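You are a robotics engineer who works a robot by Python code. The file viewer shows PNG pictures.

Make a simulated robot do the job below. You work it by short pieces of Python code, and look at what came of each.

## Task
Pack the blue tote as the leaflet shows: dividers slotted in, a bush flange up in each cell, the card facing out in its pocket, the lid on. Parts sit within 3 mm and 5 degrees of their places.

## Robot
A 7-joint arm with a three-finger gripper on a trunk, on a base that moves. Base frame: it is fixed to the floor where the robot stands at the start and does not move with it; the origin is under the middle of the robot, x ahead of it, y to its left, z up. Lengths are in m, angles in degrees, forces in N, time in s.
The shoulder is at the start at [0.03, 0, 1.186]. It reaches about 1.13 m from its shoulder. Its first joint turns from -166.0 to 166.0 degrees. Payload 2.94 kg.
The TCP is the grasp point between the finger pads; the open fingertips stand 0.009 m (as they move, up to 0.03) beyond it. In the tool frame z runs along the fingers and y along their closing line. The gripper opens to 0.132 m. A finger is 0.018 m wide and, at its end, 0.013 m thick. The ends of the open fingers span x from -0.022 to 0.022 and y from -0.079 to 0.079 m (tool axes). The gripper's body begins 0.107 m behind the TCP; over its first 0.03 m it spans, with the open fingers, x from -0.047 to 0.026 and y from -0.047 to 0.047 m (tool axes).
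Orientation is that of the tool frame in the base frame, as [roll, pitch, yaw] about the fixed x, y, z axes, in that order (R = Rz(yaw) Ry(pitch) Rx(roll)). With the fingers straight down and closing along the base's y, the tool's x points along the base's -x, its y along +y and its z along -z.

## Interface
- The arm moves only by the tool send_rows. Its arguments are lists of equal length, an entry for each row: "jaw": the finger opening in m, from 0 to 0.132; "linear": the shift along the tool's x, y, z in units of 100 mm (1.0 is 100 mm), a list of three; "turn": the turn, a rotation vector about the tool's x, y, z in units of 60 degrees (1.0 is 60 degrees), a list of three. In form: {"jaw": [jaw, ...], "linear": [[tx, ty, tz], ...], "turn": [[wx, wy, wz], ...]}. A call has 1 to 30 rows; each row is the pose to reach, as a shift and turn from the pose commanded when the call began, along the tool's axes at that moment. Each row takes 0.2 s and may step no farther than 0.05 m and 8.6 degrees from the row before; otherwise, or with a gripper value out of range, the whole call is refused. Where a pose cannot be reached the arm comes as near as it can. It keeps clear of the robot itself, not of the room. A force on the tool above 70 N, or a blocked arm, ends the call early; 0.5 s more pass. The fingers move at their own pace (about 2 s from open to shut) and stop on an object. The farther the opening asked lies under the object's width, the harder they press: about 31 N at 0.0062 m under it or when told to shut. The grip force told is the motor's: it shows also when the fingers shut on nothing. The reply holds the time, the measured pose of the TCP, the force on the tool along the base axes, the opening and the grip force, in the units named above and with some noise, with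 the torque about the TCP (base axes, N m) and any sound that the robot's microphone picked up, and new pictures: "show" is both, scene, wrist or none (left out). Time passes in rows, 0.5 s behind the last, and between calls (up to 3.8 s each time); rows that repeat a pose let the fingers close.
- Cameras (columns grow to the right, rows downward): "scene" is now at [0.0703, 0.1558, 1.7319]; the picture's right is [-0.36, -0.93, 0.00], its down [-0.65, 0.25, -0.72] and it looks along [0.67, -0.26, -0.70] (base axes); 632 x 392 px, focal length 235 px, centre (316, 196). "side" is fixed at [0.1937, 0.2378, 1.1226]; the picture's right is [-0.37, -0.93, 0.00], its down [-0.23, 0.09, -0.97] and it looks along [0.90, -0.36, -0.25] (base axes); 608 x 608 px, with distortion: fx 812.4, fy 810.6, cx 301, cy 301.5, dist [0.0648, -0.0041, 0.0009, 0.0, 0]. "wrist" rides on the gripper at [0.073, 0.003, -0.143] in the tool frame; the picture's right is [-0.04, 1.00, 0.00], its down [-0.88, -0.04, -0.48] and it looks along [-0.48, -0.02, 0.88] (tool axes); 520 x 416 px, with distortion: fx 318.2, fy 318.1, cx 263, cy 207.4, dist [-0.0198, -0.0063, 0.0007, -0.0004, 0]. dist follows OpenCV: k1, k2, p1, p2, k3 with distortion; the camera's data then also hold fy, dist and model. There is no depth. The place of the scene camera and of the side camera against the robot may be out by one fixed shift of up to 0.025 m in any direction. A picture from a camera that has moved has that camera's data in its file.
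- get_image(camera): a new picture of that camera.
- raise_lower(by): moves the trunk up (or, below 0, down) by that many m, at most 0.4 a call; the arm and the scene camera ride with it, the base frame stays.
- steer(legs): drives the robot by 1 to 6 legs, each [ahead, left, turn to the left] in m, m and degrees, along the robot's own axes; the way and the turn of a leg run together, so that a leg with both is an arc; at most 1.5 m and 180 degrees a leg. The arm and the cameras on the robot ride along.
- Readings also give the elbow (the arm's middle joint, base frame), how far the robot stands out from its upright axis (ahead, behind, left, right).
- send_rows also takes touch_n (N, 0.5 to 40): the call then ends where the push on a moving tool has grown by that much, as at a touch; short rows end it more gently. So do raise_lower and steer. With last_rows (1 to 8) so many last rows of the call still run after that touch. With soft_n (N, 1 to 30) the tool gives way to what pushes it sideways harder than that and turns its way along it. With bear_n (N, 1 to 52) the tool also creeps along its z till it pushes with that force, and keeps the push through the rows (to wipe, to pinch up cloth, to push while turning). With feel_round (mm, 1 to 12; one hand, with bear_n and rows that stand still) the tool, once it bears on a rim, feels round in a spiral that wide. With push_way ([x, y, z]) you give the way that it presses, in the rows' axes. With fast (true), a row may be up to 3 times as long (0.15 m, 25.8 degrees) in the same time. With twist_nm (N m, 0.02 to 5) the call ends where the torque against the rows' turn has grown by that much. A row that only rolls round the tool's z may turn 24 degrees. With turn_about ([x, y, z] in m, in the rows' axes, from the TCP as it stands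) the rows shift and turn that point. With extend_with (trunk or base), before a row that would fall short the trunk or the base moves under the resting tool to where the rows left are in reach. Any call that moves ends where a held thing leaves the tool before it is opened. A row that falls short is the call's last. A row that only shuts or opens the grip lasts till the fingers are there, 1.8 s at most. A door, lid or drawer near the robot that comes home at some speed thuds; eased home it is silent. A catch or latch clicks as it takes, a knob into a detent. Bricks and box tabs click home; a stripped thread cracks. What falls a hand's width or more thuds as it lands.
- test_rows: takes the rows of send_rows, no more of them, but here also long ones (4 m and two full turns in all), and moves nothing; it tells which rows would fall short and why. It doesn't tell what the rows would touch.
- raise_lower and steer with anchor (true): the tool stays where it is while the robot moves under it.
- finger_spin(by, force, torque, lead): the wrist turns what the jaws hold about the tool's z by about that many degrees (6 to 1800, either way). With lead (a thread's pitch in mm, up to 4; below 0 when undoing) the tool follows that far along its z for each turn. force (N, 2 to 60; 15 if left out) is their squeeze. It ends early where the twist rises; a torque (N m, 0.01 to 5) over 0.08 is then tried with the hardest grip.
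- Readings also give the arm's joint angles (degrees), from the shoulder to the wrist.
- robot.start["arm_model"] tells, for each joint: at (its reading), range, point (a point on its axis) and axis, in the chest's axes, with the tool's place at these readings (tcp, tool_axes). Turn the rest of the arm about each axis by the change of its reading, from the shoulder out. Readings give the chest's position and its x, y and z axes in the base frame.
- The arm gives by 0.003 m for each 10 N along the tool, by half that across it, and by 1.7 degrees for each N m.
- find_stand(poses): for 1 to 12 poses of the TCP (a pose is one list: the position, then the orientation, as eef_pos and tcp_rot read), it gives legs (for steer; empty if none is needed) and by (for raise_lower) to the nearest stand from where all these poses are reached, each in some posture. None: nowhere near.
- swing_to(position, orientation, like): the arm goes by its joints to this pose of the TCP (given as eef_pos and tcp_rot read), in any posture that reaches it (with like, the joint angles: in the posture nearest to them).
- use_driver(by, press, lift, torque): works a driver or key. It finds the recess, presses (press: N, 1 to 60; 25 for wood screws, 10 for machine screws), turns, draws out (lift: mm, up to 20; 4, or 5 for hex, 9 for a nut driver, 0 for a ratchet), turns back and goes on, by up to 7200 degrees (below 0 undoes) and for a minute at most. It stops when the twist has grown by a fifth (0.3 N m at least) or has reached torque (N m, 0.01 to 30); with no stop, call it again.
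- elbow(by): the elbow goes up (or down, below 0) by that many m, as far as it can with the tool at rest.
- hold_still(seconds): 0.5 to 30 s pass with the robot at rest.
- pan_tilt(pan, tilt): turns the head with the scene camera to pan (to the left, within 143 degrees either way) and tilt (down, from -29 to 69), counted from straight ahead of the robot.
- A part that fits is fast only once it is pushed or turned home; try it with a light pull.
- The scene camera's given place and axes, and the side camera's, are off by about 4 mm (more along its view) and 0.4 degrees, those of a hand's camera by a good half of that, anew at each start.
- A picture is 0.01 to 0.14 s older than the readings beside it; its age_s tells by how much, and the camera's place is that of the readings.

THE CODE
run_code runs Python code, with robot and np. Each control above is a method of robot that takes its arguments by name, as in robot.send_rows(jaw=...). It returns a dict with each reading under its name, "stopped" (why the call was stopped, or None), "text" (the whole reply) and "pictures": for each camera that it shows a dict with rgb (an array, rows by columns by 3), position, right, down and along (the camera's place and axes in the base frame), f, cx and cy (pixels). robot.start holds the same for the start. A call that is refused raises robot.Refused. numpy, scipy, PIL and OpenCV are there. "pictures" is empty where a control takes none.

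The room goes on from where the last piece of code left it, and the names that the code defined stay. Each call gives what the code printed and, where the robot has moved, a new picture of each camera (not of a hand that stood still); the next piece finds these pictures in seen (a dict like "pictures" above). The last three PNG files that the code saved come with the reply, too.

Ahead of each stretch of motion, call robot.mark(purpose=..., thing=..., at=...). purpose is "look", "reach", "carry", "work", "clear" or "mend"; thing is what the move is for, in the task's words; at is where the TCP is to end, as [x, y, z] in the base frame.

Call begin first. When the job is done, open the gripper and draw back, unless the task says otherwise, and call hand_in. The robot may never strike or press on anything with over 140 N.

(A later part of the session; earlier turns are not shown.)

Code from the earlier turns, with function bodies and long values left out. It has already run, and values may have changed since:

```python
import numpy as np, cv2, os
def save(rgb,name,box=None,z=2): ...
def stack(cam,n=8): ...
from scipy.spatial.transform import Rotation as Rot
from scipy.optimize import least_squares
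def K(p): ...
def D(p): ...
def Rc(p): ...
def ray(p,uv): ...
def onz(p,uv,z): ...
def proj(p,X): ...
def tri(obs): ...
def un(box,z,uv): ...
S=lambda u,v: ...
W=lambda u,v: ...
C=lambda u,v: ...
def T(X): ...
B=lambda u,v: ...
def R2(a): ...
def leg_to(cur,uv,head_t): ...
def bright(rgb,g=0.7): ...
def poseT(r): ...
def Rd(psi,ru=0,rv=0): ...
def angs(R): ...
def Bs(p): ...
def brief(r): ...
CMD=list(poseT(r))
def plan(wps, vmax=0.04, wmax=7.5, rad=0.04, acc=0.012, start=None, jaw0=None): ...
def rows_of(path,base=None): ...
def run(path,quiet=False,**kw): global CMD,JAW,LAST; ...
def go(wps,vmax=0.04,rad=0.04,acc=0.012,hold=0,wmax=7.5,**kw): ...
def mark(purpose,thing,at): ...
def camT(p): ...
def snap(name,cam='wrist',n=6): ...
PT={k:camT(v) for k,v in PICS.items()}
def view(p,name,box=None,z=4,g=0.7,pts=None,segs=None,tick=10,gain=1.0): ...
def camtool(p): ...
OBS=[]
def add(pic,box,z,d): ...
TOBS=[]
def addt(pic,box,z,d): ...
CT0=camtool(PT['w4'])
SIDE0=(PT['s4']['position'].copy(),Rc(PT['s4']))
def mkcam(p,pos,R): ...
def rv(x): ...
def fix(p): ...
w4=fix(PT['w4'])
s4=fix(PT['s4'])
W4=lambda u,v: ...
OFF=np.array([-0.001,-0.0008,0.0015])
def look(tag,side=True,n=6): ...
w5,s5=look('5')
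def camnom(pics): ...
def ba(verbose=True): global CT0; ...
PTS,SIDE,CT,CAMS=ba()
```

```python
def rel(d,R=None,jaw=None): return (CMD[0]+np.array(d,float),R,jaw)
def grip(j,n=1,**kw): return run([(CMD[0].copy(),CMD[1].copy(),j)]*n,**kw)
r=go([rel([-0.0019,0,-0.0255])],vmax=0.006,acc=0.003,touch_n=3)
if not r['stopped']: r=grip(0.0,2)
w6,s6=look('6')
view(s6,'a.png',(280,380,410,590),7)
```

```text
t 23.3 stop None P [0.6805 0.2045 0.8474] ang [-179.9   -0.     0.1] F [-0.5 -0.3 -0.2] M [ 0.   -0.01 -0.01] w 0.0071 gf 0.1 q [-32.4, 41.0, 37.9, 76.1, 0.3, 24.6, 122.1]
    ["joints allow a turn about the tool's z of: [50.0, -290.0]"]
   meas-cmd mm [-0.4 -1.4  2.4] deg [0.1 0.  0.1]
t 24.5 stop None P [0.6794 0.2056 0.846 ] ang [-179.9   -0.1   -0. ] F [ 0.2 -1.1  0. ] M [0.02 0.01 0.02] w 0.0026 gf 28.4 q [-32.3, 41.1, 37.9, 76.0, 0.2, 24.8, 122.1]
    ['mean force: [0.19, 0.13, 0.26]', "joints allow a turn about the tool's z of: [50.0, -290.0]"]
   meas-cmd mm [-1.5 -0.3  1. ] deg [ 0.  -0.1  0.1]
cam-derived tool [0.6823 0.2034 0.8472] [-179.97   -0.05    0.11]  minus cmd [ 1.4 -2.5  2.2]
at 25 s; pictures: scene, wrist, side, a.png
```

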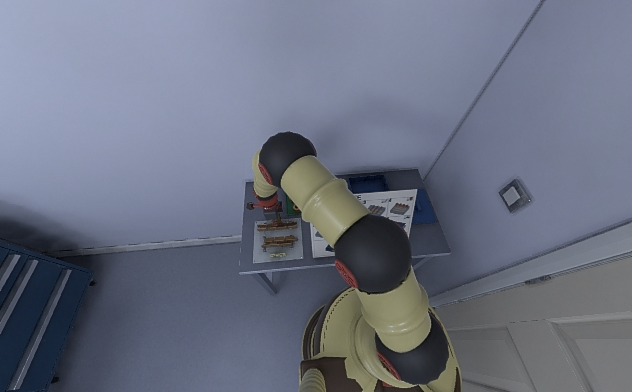

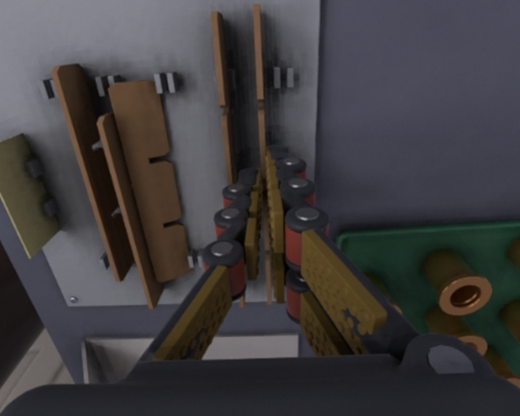

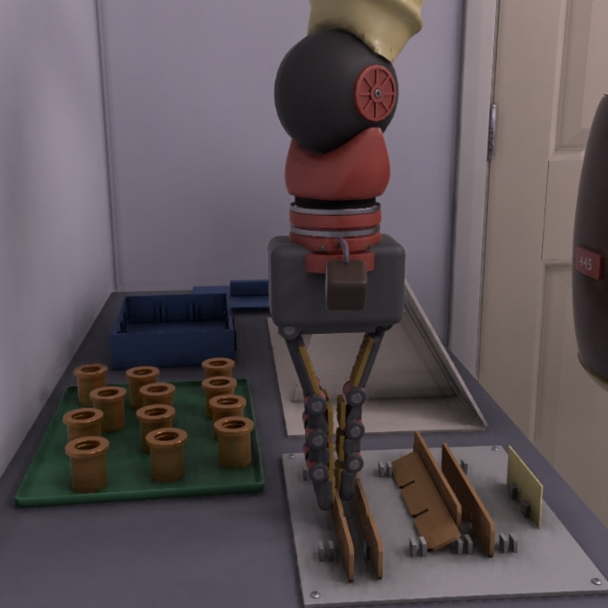

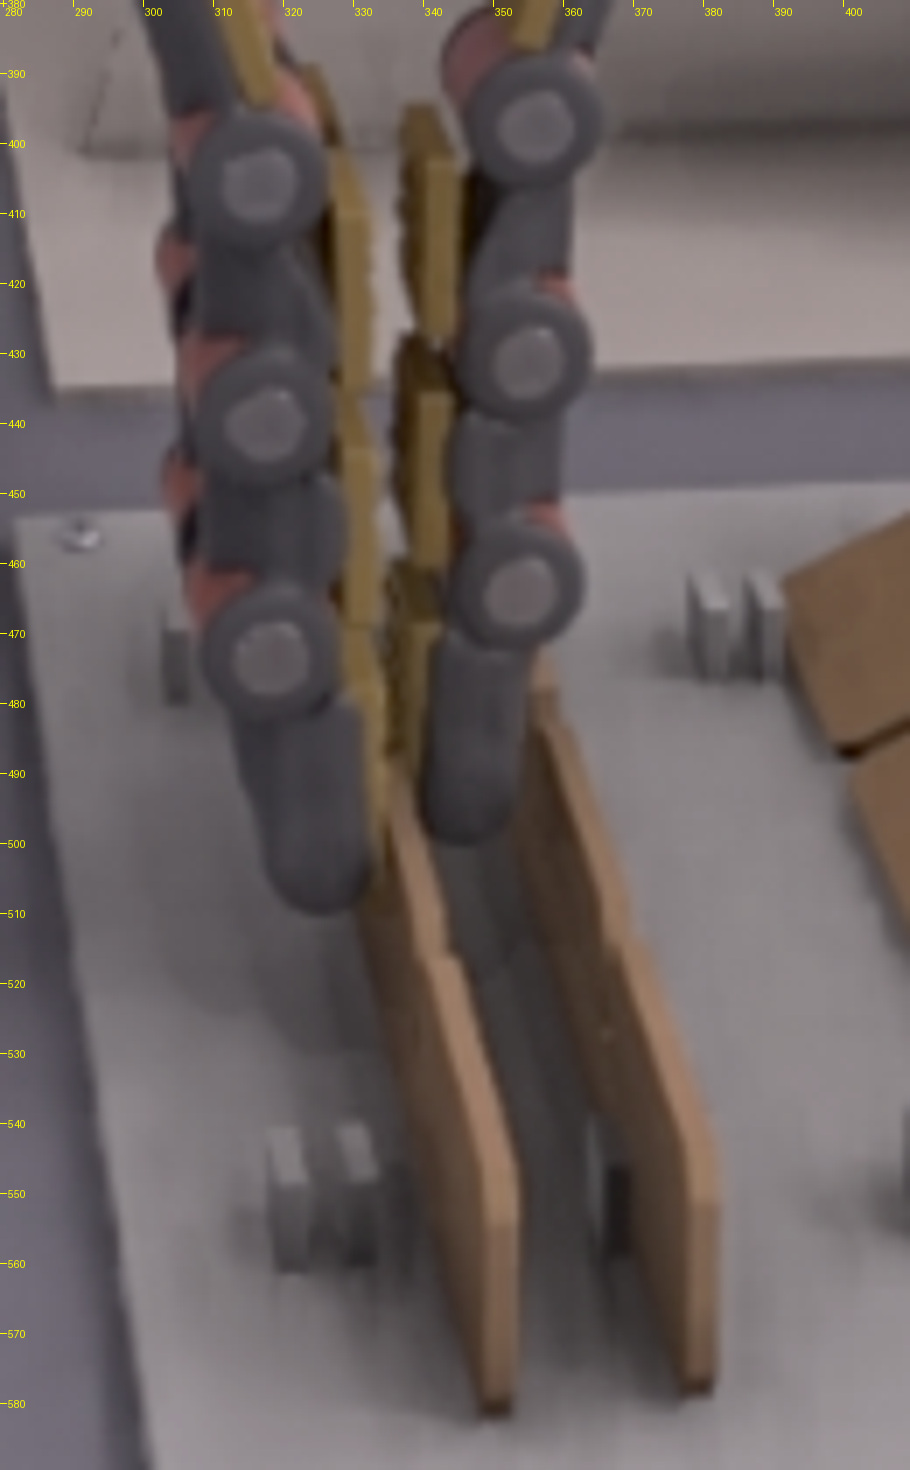

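```python
for n,uv in dict(fl=(637,146),fr=(1203,128)).items(): print(n,onz(fix(PT['s4']),un((10,270),5.5,uv),0.840))
OFF=np.array([0.0005,-0.0007,0.001])
mark('carry','long divider',(1.145,0.372,0.845))
wps=[rel([0,0,0.06]),((0.74,0.35,0.935),),(np.array([1.145,0.3724,0.925])-OFF,)]
path=plan(wps,rad=0.06); print(len(path),robot.test_rows(**rows_of(path))['text'])
run(path)
w7,s7=look('7')
view(s7,'a.png',(95,190,265,380),8)
view(w7,'b.png',None,3,tick=20,g=0.6)
```

```text
fl [1.2298 0.4242 0.84  ]
fr [1.2337 0.2831 0.84  ]
18 every row is in reach
t 29.2 stop None P [1.1454 0.37   0.9254] ang [-179.9   -0.1    0.1] F [-0.1  0.3 -0.2] M [ 0.   -0.01  0.  ] w 0.0026 gf 27.7 q [12.4, 43.7, 29.7, 67.1, 0.2, 39.2, 77.4]
    ["joints allow a turn about the tool's z of: [90.0, -250.0]"]
   meas-cmd mm [ 0.9 -3.1  1.4] deg [0.  0.  0.1]
cam-derived tool [1.1448 0.3713 0.9264] [-179.97    0.02    0.09]  minus cmd [ 0.3 -1.8  2.4]
at 29 s; pictures: scene, wrist, side, a.png, b.png
```

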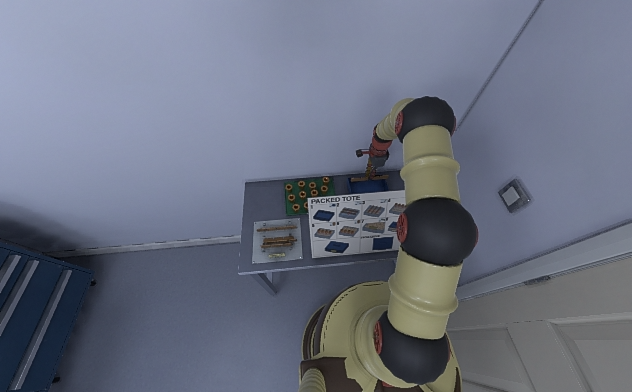

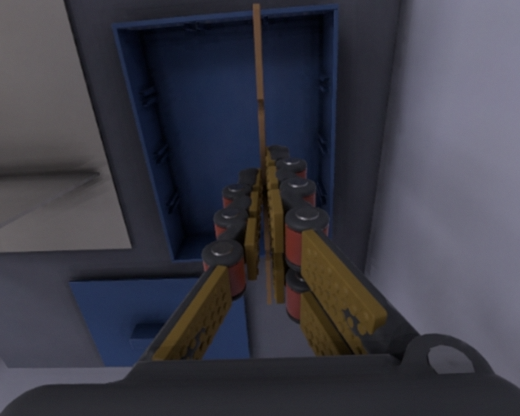

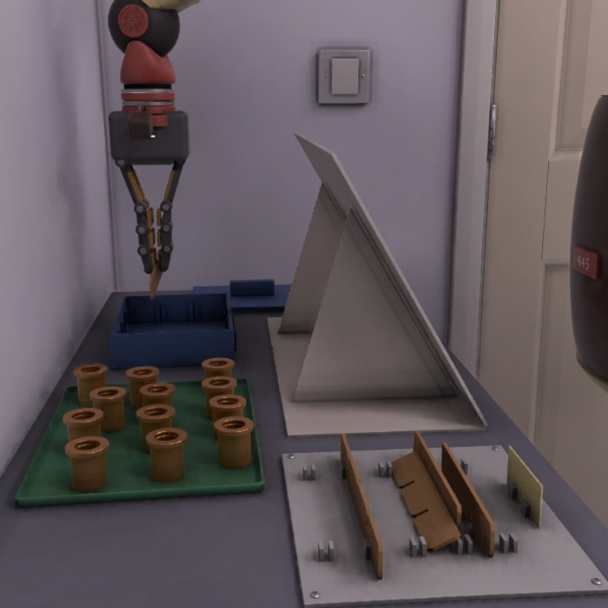

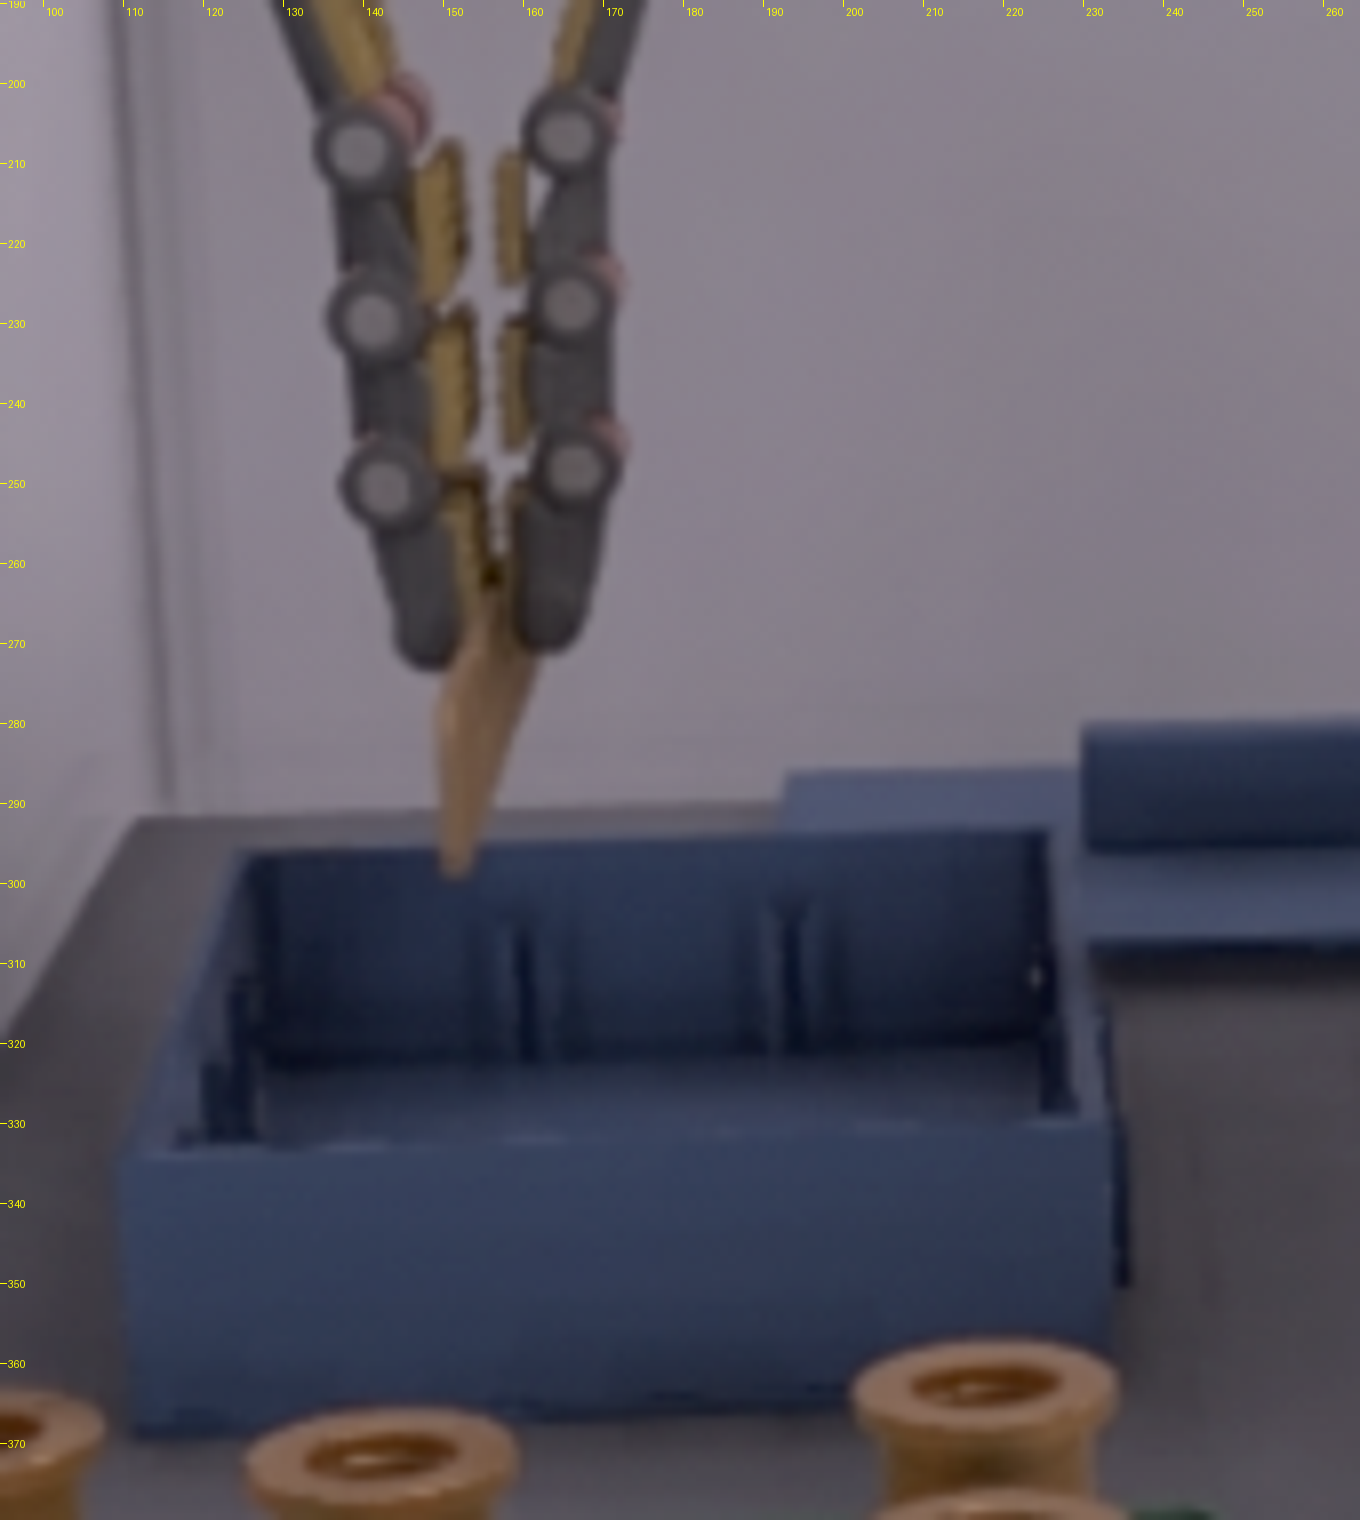

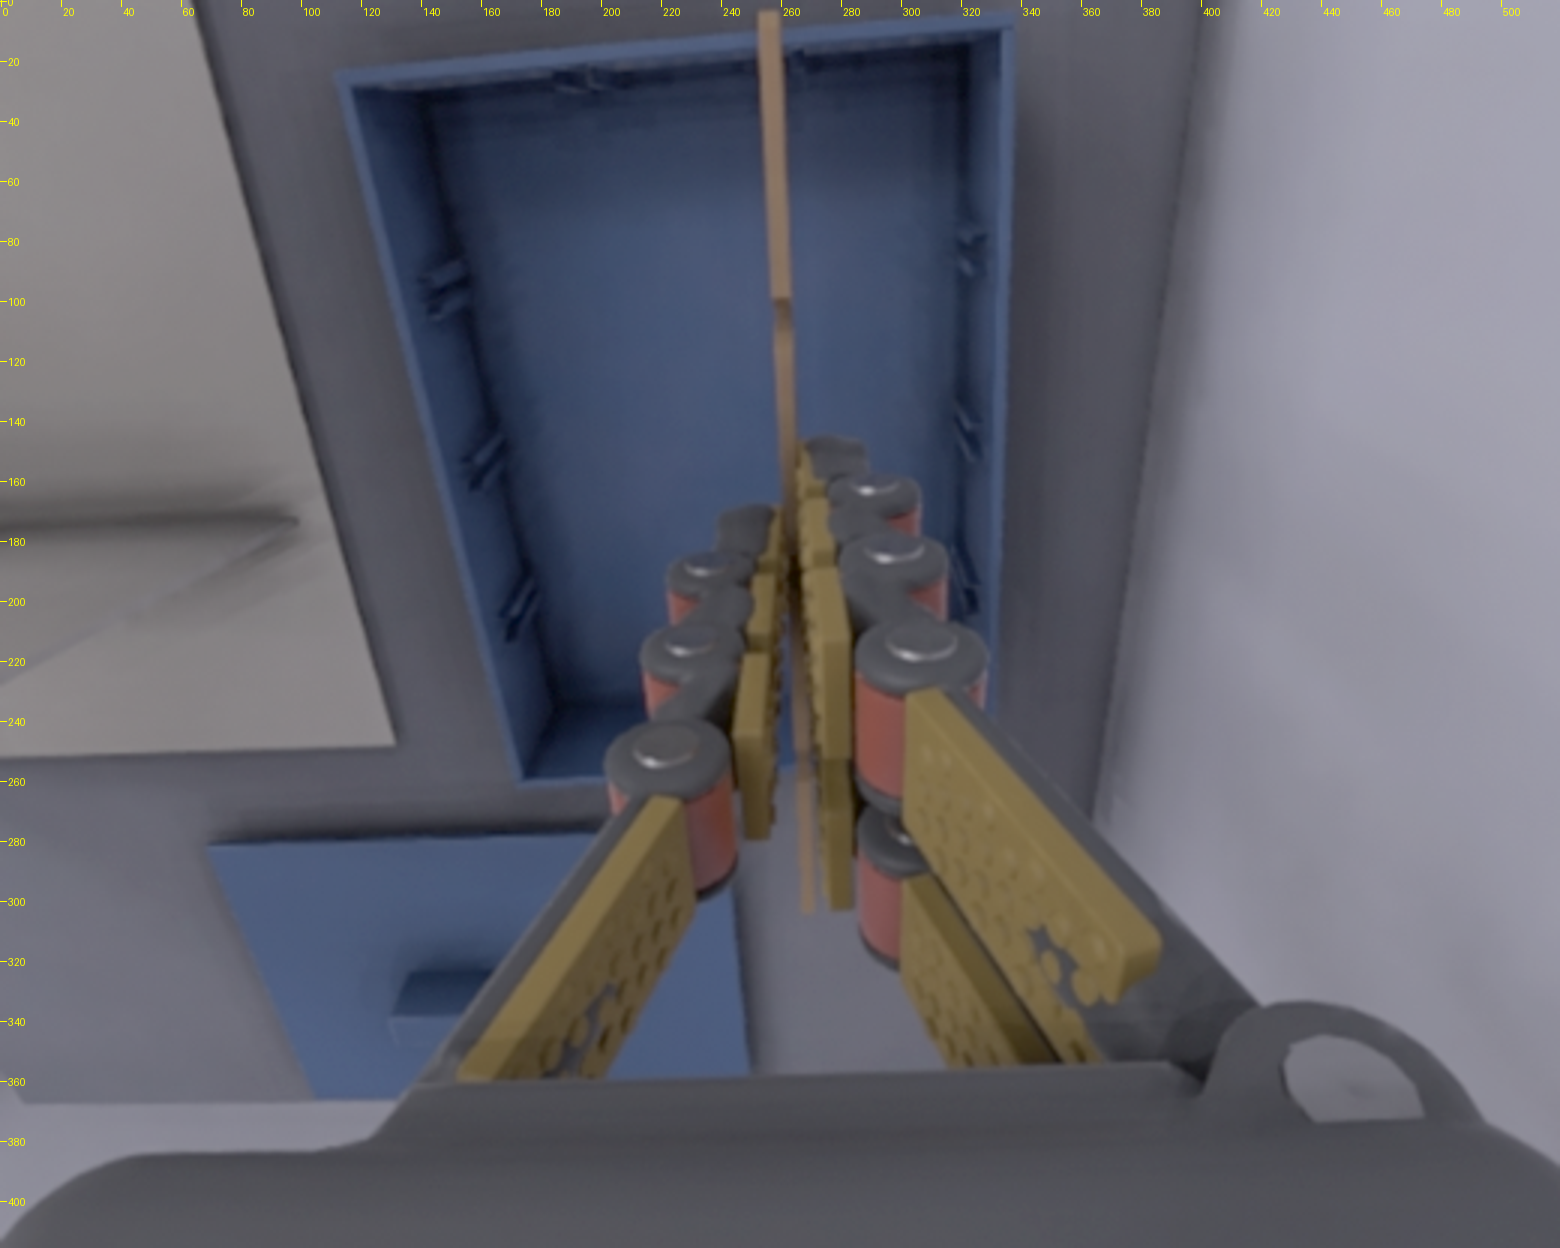

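```python
OBS[:]=[o for o in OBS if not(o[1] in('t_nl','t_nr') and o[0]=='s4')]
add('w7',(0,0),3,dict(t_nr=(336,73),t_nl=(1016,11),t_fr=(517,786),st_fl=(396,745)))
add('s7',(95,190),8,dict(t_nl=(118,1153),t_nr=(1113,1112),t_fr=(1066,826)))
add('s4',(10,270),5.5,dict(st_fl=(1412,261)))
addt('s7',(95,190),8,dict(P0=(357,151),P1=(372,321),P2=(384,487),M0=(567,133),M1=(570,303),M2=(575,470)))
addt('w7',(0,0),3,dict(P0=(922,643),P1=(893,551),P2=(873,486),M0=(665,745),M1=(692,637),M2=(708,566)))
PTS,SIDE,CT,CAMS=ba()
for n in('A2','pfl','pnl','b00','t_nl','t_nr','t_fr','st_nl','st_fl'): print(n,PTS[n])
view(PT['w7'],'a.png',(100,0,350,130),6,g=0.5)
view(PT['w7'],'b.png',(140,170,350,310),7,g=0.5)
```

```text
w3 t_nr [-2.45 -0.89]
   s7 t_nr [-1.05  0.03]
   w4 M1 [0.75 0.08]
   s5 M1 [0.73 0.  ]
   s5 M3 [-0.85 -0.36]
   w7 M1 [-0.21  0.77]
cost 47.51433119435666 side [  3.7671  -4.4011 -11.6236] [ 0.208  -0.0503 -0.195 ] wrist [ 2.7433 -1.5732 -0.2666] [ 0.0005  0.2763 -0.0809] finger x [0.0093 0.0082]
{('4', '0'): (np.float64(80.7), np.float64(-67.8)), ('4', '1'): (np.float64(80.3), np.float64(-41.6)), ('4', '2'): (np.float64(79.7), np.float64(-15.5)), ('5', '0'): (np.float64(17.9), np.float64(-48.1)), ('5', '1'): (np.float64(17.1), np.float64(-21.7)), ('5', '2'): (np.float64(16.5), np.float64(4.6)), ('5', '3'): (np.float64(4.0), np.float64(33.9)), ('7', '0'): (np.float64(15.4), np.float64(-48.9)), ('7', '1'): (np.float64(14.6), np.float64(-22.5)), ('7', '2'): (np.float64(14.0), np.float64(3.2))}
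3 [0.991  0.1653 1.1929] [-89.9   -0.18  -0.19] read- [ 0.  -0.2 -0.2] pic- [-0.6 -0.3 -0.4] cmd- 
4 [0.6641 0.194  0.9821] [-180.06    0.09   -0.15] read- [-0.1  0.2 -0.4] pic- [-0.4  0.4  0.2] cmd- [ 0.9  1.  -2.1]
5 [0.6834 0.2051 0.8707] [-179.93   -0.05    0.18] read- [0.7 0.3 1.5] pic- [-0.4  0.1 -0.2] cmd- [-0.6  0.8 -0.2]
7 [1.1444 0.371  0.9258] [-179.93   -0.06    0.12] read- [ 1.  -0.9 -0.4] pic- [-0.   0.5  0.1] cmd- [ 0.1  2.1 -1.8]
A2 [0.681  0.2051 0.8208]
pfl [0.7952 0.2368 0.7952]
pnl [0.5737 0.2374 0.7947]
b00 [0.78   0.2792 0.8318]
t_nl [1.0502 0.421  0.8379]
t_nr [1.055  0.2773 0.8382]
t_fr [1.2462 0.2823 0.8357]
st_nl [0.8411 0.2284 0.791 ]
st_fl [1.2571 0.2273 0.7954]
at 29 s; pictures: a.png, b.png
```

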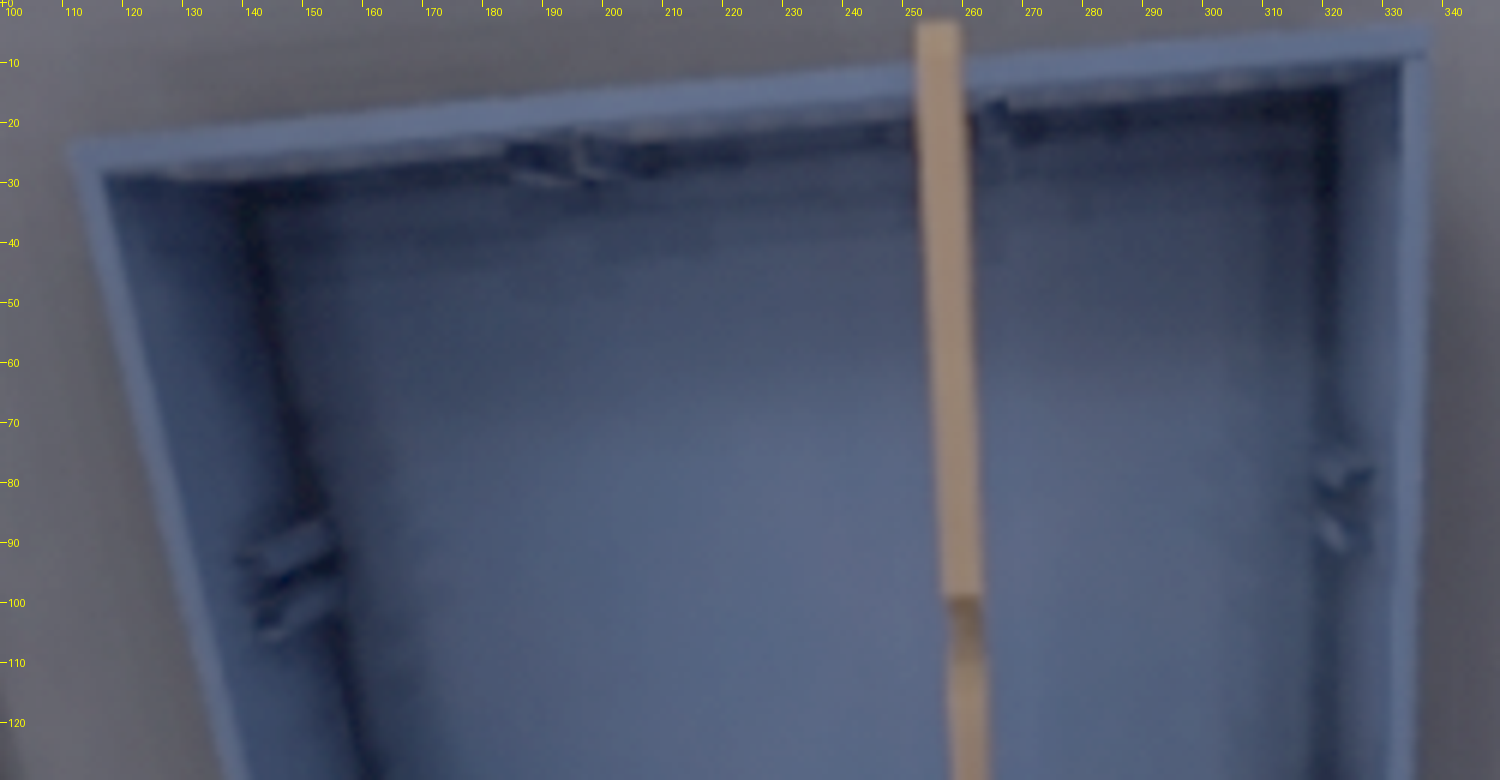

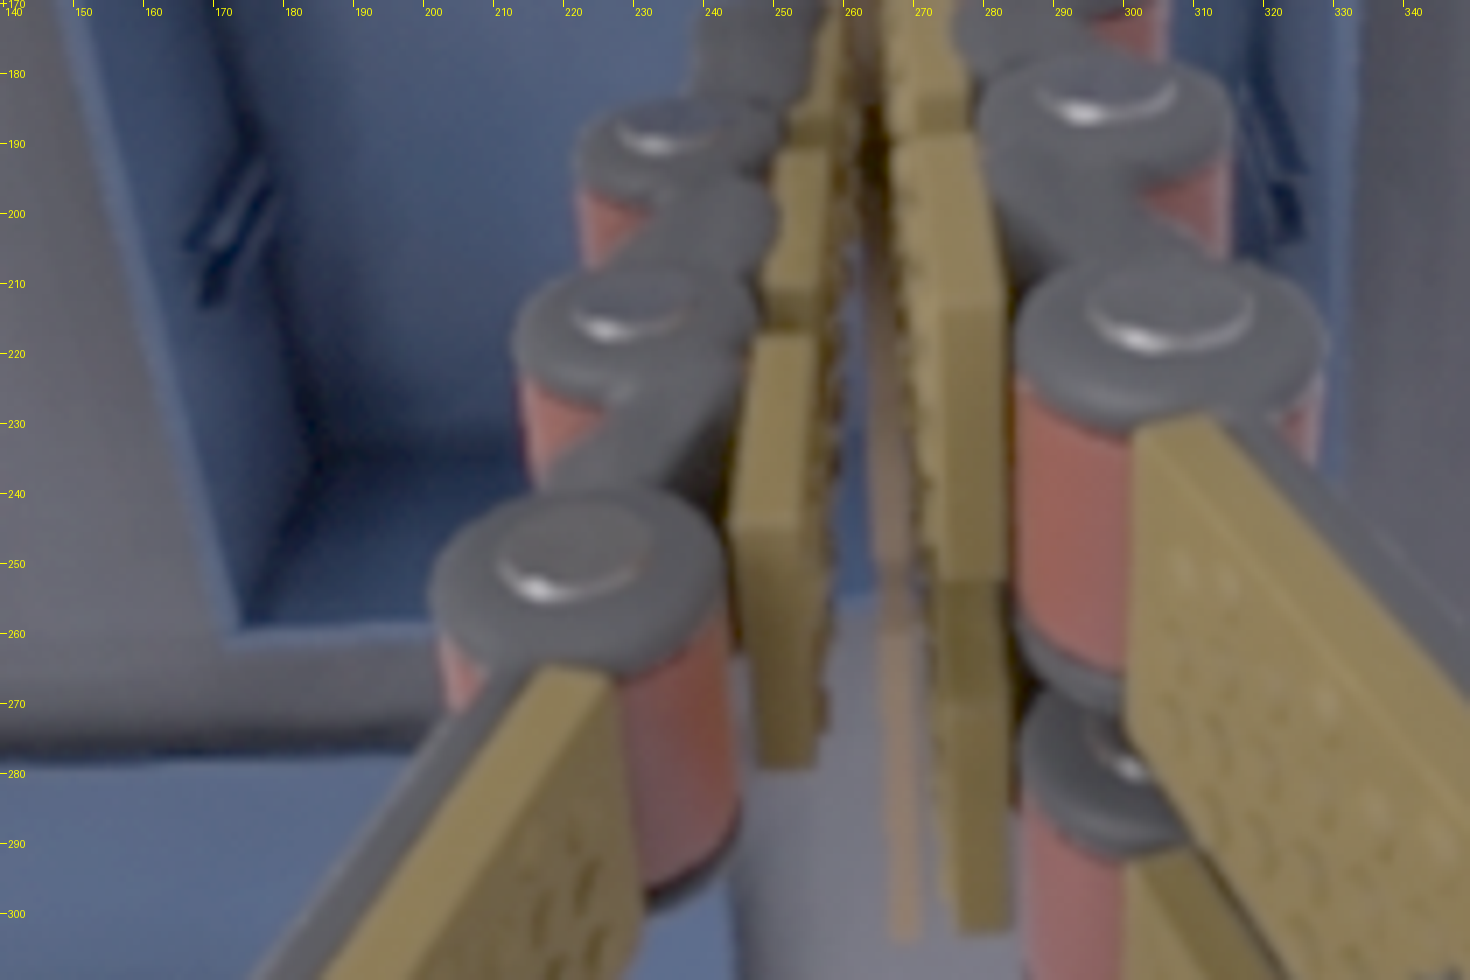

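```python
from scipy.ndimage import map_coordinates, gaussian_filter, gaussian_filter1d
OBS[:]=[o for o in OBS if not(o[1]=='t_nr' and o[0]=='w3') and o[1]!='st_fl']
PTS,SIDE,CT,CAMS=ba()
def chan(p,c):
    a=p['rgb'].astype(float)
    return {'L':a.mean(2),'blue':a[...,2]-a[...,0],'red':a[...,0]-a[...,2],'rg':a[...,0]-a[...,1],'R':a[...,0],'yel':a[...,1]-a[...,2],'B':a[...,2]}[c]
def edge_pts(p,a,b,inn,c,sign,n=20,rng=3,t0=0.08,t1=0.92,mask=None,minq=1.0):
    # edge between 3D points a,b; inn: 3D direction; sign=+1: channel rises along inn
    I=gaussian_filter(chan(p,c),0.6); out=[]
    for t in np.linspace(t0,t1,n):
        X=a+(b-a)*t; q=proj(p,[X,X+(b-a)*1e-3,X+np.array(inn)*1e-4]); d=q[1]-q[0]; d/=np.linalg.norm(d); nn=np.array([-d[1],d[0]])
        if nn@(q[2]-q[0])<0: nn=-nn
        u=q[0]
        if not(2<u[0]<I.shape[1]-3 and 2<u[1]<I.shape[0]-3): continue
        if mask is not None and mask(u): continue
        ss=np.arange(-rng-1,rng+1.01,0.1); pr=np.mean([map_coordinates(I,[(u[1]+k*d[1]+ss*nn[1]),(u[0]+k*d[0]+ss*nn[0])],order=3,mode='nearest',prefilter=False) for k in(-1.5,0,1.5)],0)
        g=np.gradient(pr,ss)*sign; g[:10]=g[-10:]=-9; i=np.argmax(g)
        if g[i]<minq or i<=10 or i>=len(ss)-11: continue
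        out.append((t,u+ss[i]*nn,nn))
    return out
def fit_edges(model,x0,views,prior=None,iters=3,rngs=(4,2.5,1.5),verbose=True):
    # model(x)->dict name:(a,b,inn); views: list of (cam,[(name,chan,sign,t0,t1)],mask)
    x=np.array(x0,float)
    for it in range(iters):
        M=model(x); E=[]
        for vi,(p,es,mask) in enumerate(views):
            for e in es:
                nm,c,sg=e[:3]; t0,t1=e[3:5] if len(e)>3 else (0.08,0.92)
                o=edge_pts(p,*M[nm],c,sg,rng=rngs[it],t0=t0,t1=t1,mask=mask)
                if o: E.append((vi,nm,np.array([a for a,_,_ in o]),np.array([a for _,a,_ in o]),np.array([a for _,_,a in o])))
        def parts(x):
            M=model(x); return [((proj(views[vi][0],M[nm][0]+np.outer(t,M[nm][1]-M[nm][0]))-uv)*nn).sum(1) for vi,nm,t,uv,nn in E]
        def res(x): return np.r_[np.concatenate(parts(x))/0.5,(x-np.array(x0))/np.array(prior) if prior is not None else []]
        x=least_squares(res,x,x_scale=1e-3,loss='soft_l1').x
    if verbose: print([(e[0],e[1],len(d),float(np.median(d).round(2)),float(d.std().round(2))) for e,d in zip(E,parts(x))])
    return x
def tote_frame(x):
    a=x[2]; return np.array([x[0],x[1],x[3]]),np.array([np.cos(a),np.sin(a),0]),np.array([-np.sin(a),np.cos(a),0])
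def tote_model(x):
    c,e1,e2=tote_frame(x); L,W_,t=x[4:7]; M={}
    for nm,hl,hw in(('o',L/2,W_/2),('i',L/2-t,W_/2-t)):
        M[nm+'n']=(c-hl*e1-hw*e2,c-hl*e1+hw*e2,e1); M[nm+'f']=(c+hl*e1-hw*e2,c+hl*e1+hw*e2,-e1)
        M[nm+'r']=(c-hl*e1-hw*e2,c+hl*e1-hw*e2,e2); M[nm+'l']=(c-hl*e1+hw*e2,c+hl*e1+hw*e2,-e2)
    dz=np.array([0,0,-0.04])
    M['vl']=(M['on'][1],M['on'][1]+dz,-e2); M['vr']=(M['on'][0],M['on'][0]+dz,e2)
    return M
w7=CAMS['w7']; s7=CAMS['s7']; w3=CAMS['w3']; s4=CAMS['s4']
views=[(w7,[('on','blue',1),('or','blue',1),('ol','blue',1,.05,.55),('of','blue',1,0.03,0.17),('ir','L',-1),('if','L',-1,0.02,0.15),('il','L',-1,.05,.55)],lambda u:248<u[0]<264),
       (s7,[('of','blue',1,0.4,0.6),('ol','blue',1),('vl','blue',1),('on','L',-1,0.1,0.9)],None),
       (w3,[('on','blue',1,0.2,0.9),('ol','blue',1)],None)]
TOTE=fit_edges(tote_model,[1.148,0.3517,np.radians(1.6),0.838,0.190,0.144,0.003],views,prior=[.01,.01,.1,.003,.005,.005,.001])
print(TOTE,np.degrees(TOTE[2]))
sg=[v[:2] for v in tote_model(TOTE).values()]
view(w7,'a.png',(100,0,350,280),5,g=0.5,segs=sg); view(s7,'b.png',(95,270,250,380),8,g=0.5,segs=sg)
```

```text
w4 M1 [0.71 0.02]
   s5 M1 [0.71 0.01]
   s5 M3 [-0.83 -0.38]
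cost 32.87986359693507 side [  5.0493  -4.7472 -11.2968] [ 0.2445 -0.0263 -0.1828] wrist [ 2.167  -1.6279 -0.2815] [-0.0046  0.2872 -0.117 ] finger x [0.0088 0.0078]
{('4', '0'): (np.float64(80.6), np.float64(-67.9)), ('4', '1'): (np.float64(80.2), np.float64(-41.8)), ('4', '2'): (np.float64(79.5), np.float64(-15.7)), ('5', '0'): (np.float64(17.8), np.float64(-48.2)), ('5', '1'): (np.float64(17.1), np.float64(-21.9)), ('5', '2'): (np.float64(16.5), np.float64(4.3)), ('5', '3'): (np.float64(4.0), np.float64(33.6)), ('7', '0'): (np.float64(15.4), np.float64(-49.0)), ('7', '1'): (np.float64(14.5), np.float64(-22.6)), ('7', '2'): (np.float64(14.0), np.float64(3.1))}
3 [0.9909 0.1654 1.1927] [-89.89  -0.19  -0.19] read- [ 0.2 -0.3  0. ] pic- [-0.4 -0.4 -0.2] cmd- 
4 [0.6641 0.194  0.9821] [-180.06    0.11   -0.14] read- [-0.1  0.2 -0.4] pic- [-0.4  0.4  0.2] cmd- [ 0.9  1.  -2.1]
5 [0.6833 0.2051 0.8709] [-179.93   -0.03    0.18] read- [0.7 0.3 1.3] pic- [-0.3  0.  -0.4] cmd- [-0.5  0.8 -0.4]
7 [1.1447 0.3709 0.9259] [-179.89   -0.09    0.1 ] read- [ 0.7 -0.8 -0.5] pic- [-0.3  0.6  0.1] cmd- [-0.2  2.2 -1.9]
[(0, 'on', 18, -0.05, 0.11), (0, 'or', 20, -0.11, 0.08), (0, 'ol', 20, -0.11, 0.12), (0, 'of', 20, 0.1, 0.06), (0, 'ir', 20, 0.09, 0.07), (0, 'if', 20, -0.1, 0.1), (0, 'il', 20, -0.06, 0.19), (1, 'of', 20, -0.65, 0.17), (1, 'ol', 20, -0.12, 0.11), (1, 'vl', 20, 0.32, 0.11), (1, 'on', 14, -0.7, 0.38), (2, 'on', 3, 1.35, 0.17), (2, 'ol', 20, 0.98, 0.16)]
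[1.1486 0.3517 0.033  0.8378 0.1911 0.1451 0.003 ] 1.890777928285992
at 29 s; pictures: a.png, b.png
```

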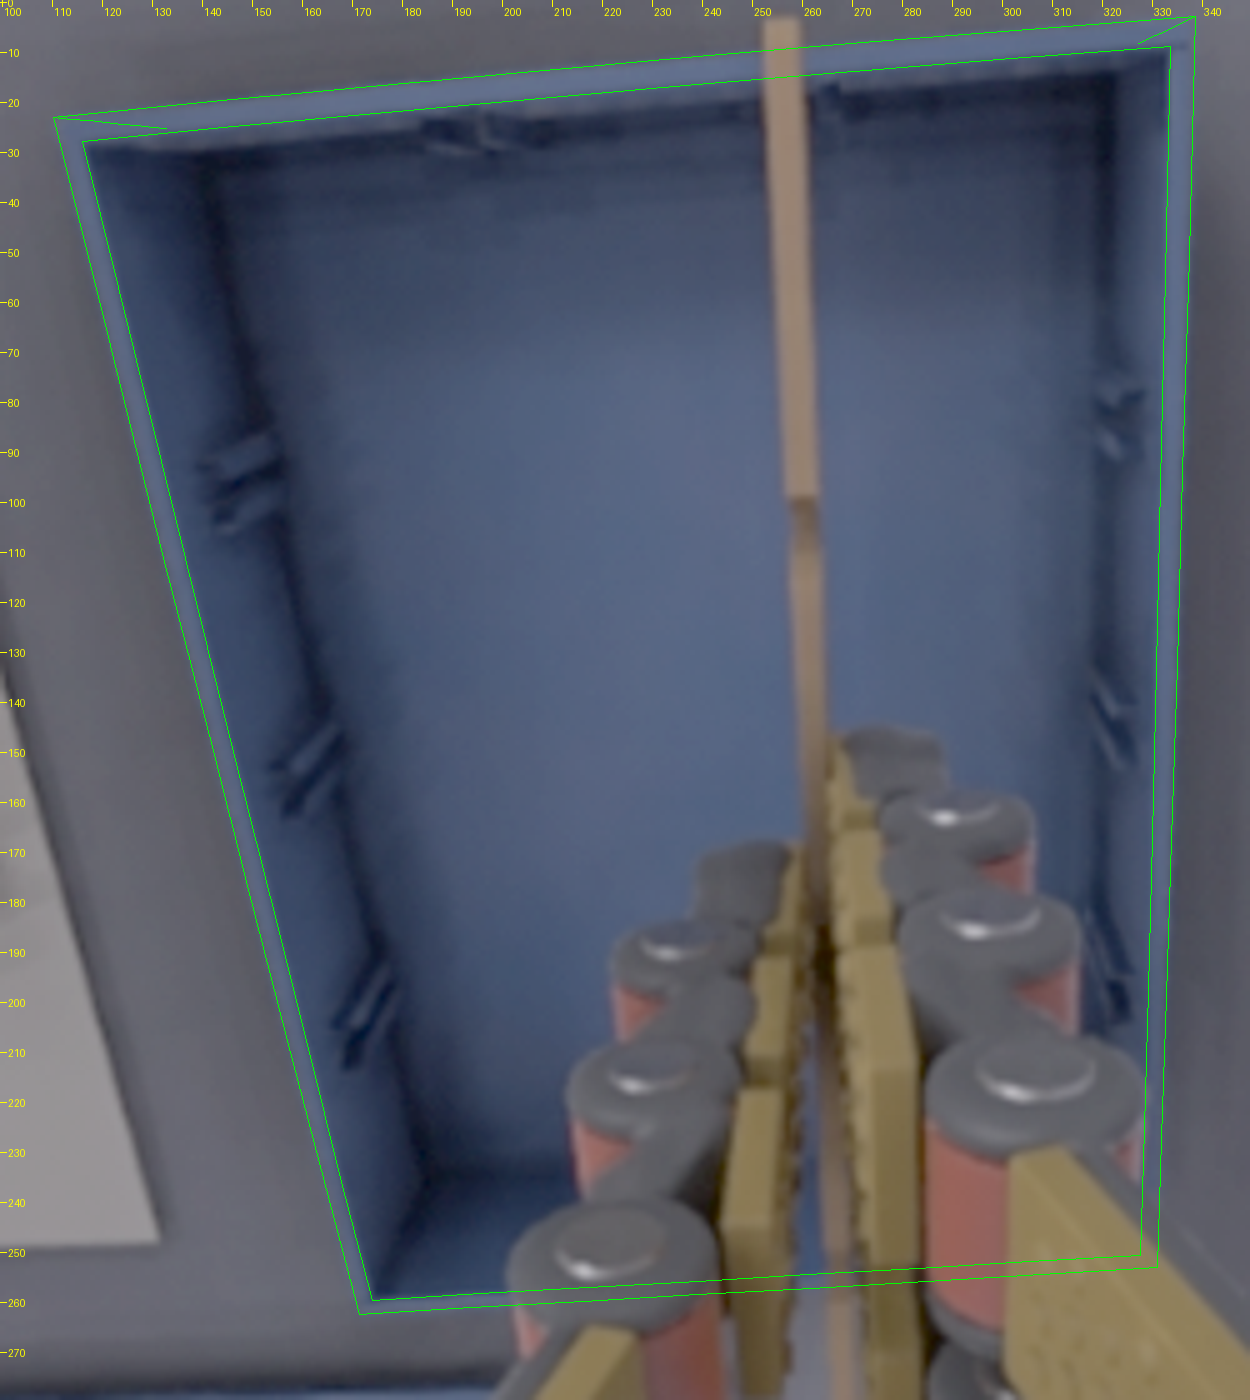

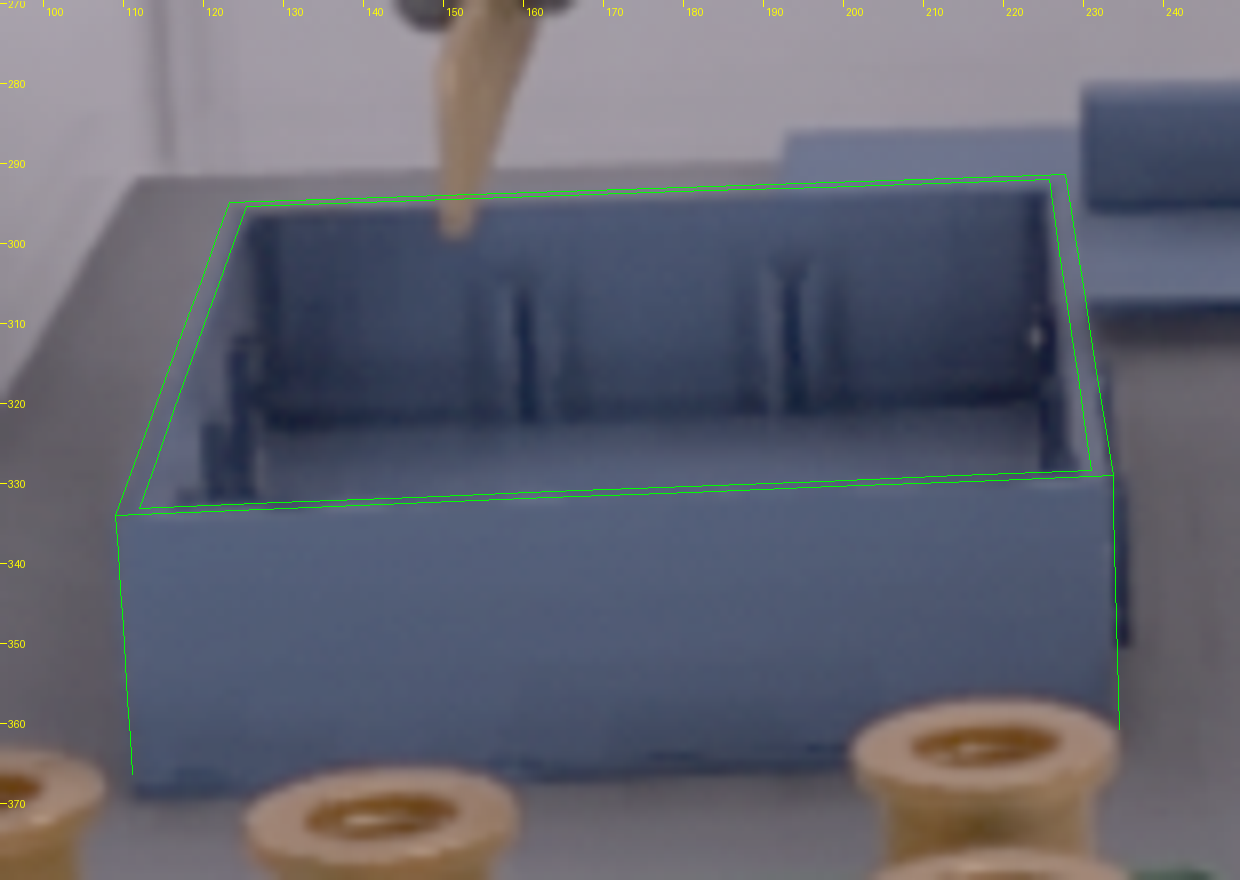

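```python
def toolof(cam):
    R=Rc(cam)@CT[1].T; return cam['position']-R@CT[0],R
def intote(X,x=None):
    c,e1,e2=tote_frame(TOTE if x is None else x); d=np.array(X)-c; return np.array([d@e1,d@e2,d[2]])*1e3
def onplane(p,uv,X0,n):
    o,d=ray(p,uv); return o+d*((X0-o)@n)/(d@n)
t7,R7=toolof(w7); print(t7)
zt=t7[2]-0.0222
for uv,dz in(((255.9,3.0),-0.002),((259.8,99),0),((260.4,110),0),((267.6,260),0),((269.0,304.3),-0.0005)):
    X=onz(w7,uv,zt+dz); print(uv,X,intote(X).round(1),(R7.T@(X-t7)*1e3).round(1))
X=onplane(s7,(151.5,299.5),t7-np.array([0.089,0,0]),np.array([1.,0,0])); print('near bottom',X,(R7.T@(X-t7)*1e3).round(1))
X=onplane(s7,(151.1,279),t7-np.array([0.091,0,0]),np.array([1.,0,0])); print('near top',X,(R7.T@(X-t7)*1e3).round(1))
c,e1,e2=tote_frame(TOTE)
for uv in((159.8,306),(160.5,321),(193.5,304),(194,319),(159.5,302.5)): print('far slot',intote(onplane(s7,uv,c+e1*0.091,e1)).round(1))
for uv in((140,95),(155,93)): print('side slot',intote(onplane(w7,uv,c-e2*0.0685,e2)).round(1))
for uv in((154,157),(167,147),(167,209),(178,195)): print('side slot',intote(onplane(w7,uv,c-e2*0.0685,e2)).round(1))
print('floor',intote(onplane(s7,(176,321.5),c+e1*0.0925,e1)),'table',intote(onplane(s7,(176,366.7),c-e1*0.0955,e1)))
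```

```text
[1.1447 0.3709 0.9259]
(255.9, 3.0) [1.0545 0.3707 0.9017] [-93.5  22.1  63.9] [90.2  0.1 24.4]
(259.8, 99) [1.096  0.3706 0.9037] [-52.   20.7  65.9] [48.7 -0.1 22.3]
(260.4, 110) [1.1014 0.3707 0.9037] [-46.5  20.5  65.9] [43.2 -0.1 22.3]
(267.6, 260) [1.1966 0.3712 0.9037] [48.6 17.9 65.9] [-51.9   0.3  22.1]
(269.0, 304.3) [1.2361 0.3709 0.9032] [88.1 16.3 65.4] [-91.5  -0.1  22.5]
near bottom [1.0557 0.3708 0.8767] [88.9  0.2 49.3]
near top [1.0537 0.3699 0.9018] [91.  -0.8 24.2]
far slot [ 91.   23.  -16.7]
far slot [ 91.   23.1 -38.6]
far slot [ 91.  -23.8 -15.5]
far slot [ 91.  -23.7 -37.5]
far slot [ 91.   23.2 -11.6]
side slot [-49.1 -68.5 -11. ]
side slot [-45.6 -68.5 -44.8]
side slot [ -1.9 -68.5  -9.3]
side slot [  1.1 -68.5 -45.4]
side slot [ 45.7 -68.5 -10.1]
side slot [ 49.9 -68.5 -46.7]
floor [ 92.5      1.66   -40.6364] table [-95.5     -2.7638 -44.1524]
at 29 s; pictures: none, as the robot has not moved
```

```python
def totept(a,b,z):
    c,e1,e2=tote_frame(TOTE); X=c+e1*a+e2*b; X[2]=z; return X
tgt=totept(-0.0006,0.023,0.8915); print(tgt,angs(R7))
Rt=Rd(-180+np.degrees(TOTE[2]))
go([(CMD[0]+tgt-t7,Rt@R7.T@CMD[1])],vmax=0.012,acc=0.005)
w8,s8=look('8')
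def refit_cam(w,es,mask=None,x=None,prior=(.0015,.0015,.0007,.002,.002,.01)):
    # pose of the hand camera from the known tote: fit tote edges by moving the camera
    M0=tote_model(TOTE if x is None else x); o=w['position']
    def model(d):
        R=rv(d[3:]); return {k:(o+R.T@(a-o-d[:3]),o+R.T@(b-o-d[:3]),n) for k,(a,b,n) in M0.items()}
    d=fit_edges(model,np.zeros(6),[(w,es,mask)],prior=prior)
    print('cam shift',(d[:3]*1e3).round(1),np.degrees(d[3:]).round(2))
    return mkcam(w,o+d[:3],rv(d[3:])@Rc(w))
ES_U=[('on','blue',1),('or','blue',1),('ol','blue',1,.05,.55),('of','blue',1,0.03,0.17),('ir','L',-1),('if','L',-1,0.02,0.15),('il','L',-1,.05,.55)]
w8=refit_cam(w8,ES_U,lambda u:248<u[0]<264); t8,R8=toolof(w8); print(intote(t8),angs(R8))
view(w8,'a.png',(60,0,370,310),5,g=0.5,segs=[v[:2] for v in tote_model(TOTE).values()]); view(s8,'b.png',(95,250,250,380),8,g=0.5)
```

```text
[1.1472 0.3747 0.8915] [-179.8927   -0.0907    0.1042]
t 30.6 stop None P [1.1468 0.3758 0.8912] ang [-178.5     0.29    0.21] F [-0.5  0.2  0.2] M [ 0.    0.02 -0.01] w 0.0026 gf 27.8 q [12.6, 47.5, 29.9, 64.6, 0.5, 37.4, 75.6]
    ["joints allow a turn about the tool's z of: [90.0, -240.0]"]
   meas-cmd mm [-0.2 -1.1  1.6] deg [ 0.3   0.21 -0.28]
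cam-derived tool [1.1467 0.3743 0.8921] [-178.37    0.27    0.16]  minus cmd [-0.4 -2.6  2.5]
[(0, 'on', 10, -0.01, 0.1), (0, 'or', 20, -0.2, 0.11), (0, 'ol', 20, -0.1, 0.1), (0, 'of', 20, 0.1, 0.06), (0, 'ir', 20, 0.2, 0.08), (0, 'if', 20, -0.1, 0.11), (0, 'il', 20, 0.15, 0.18)]
cam shift [ 0.2  1.3 -0.5] [ 0.03  0.05 -0.05]
[-0.9862 23.9442 53.843 ] [-178.4131    0.3038    0.2047]
at 31 s; pictures: scene, wrist, side, a.png, b.png
```

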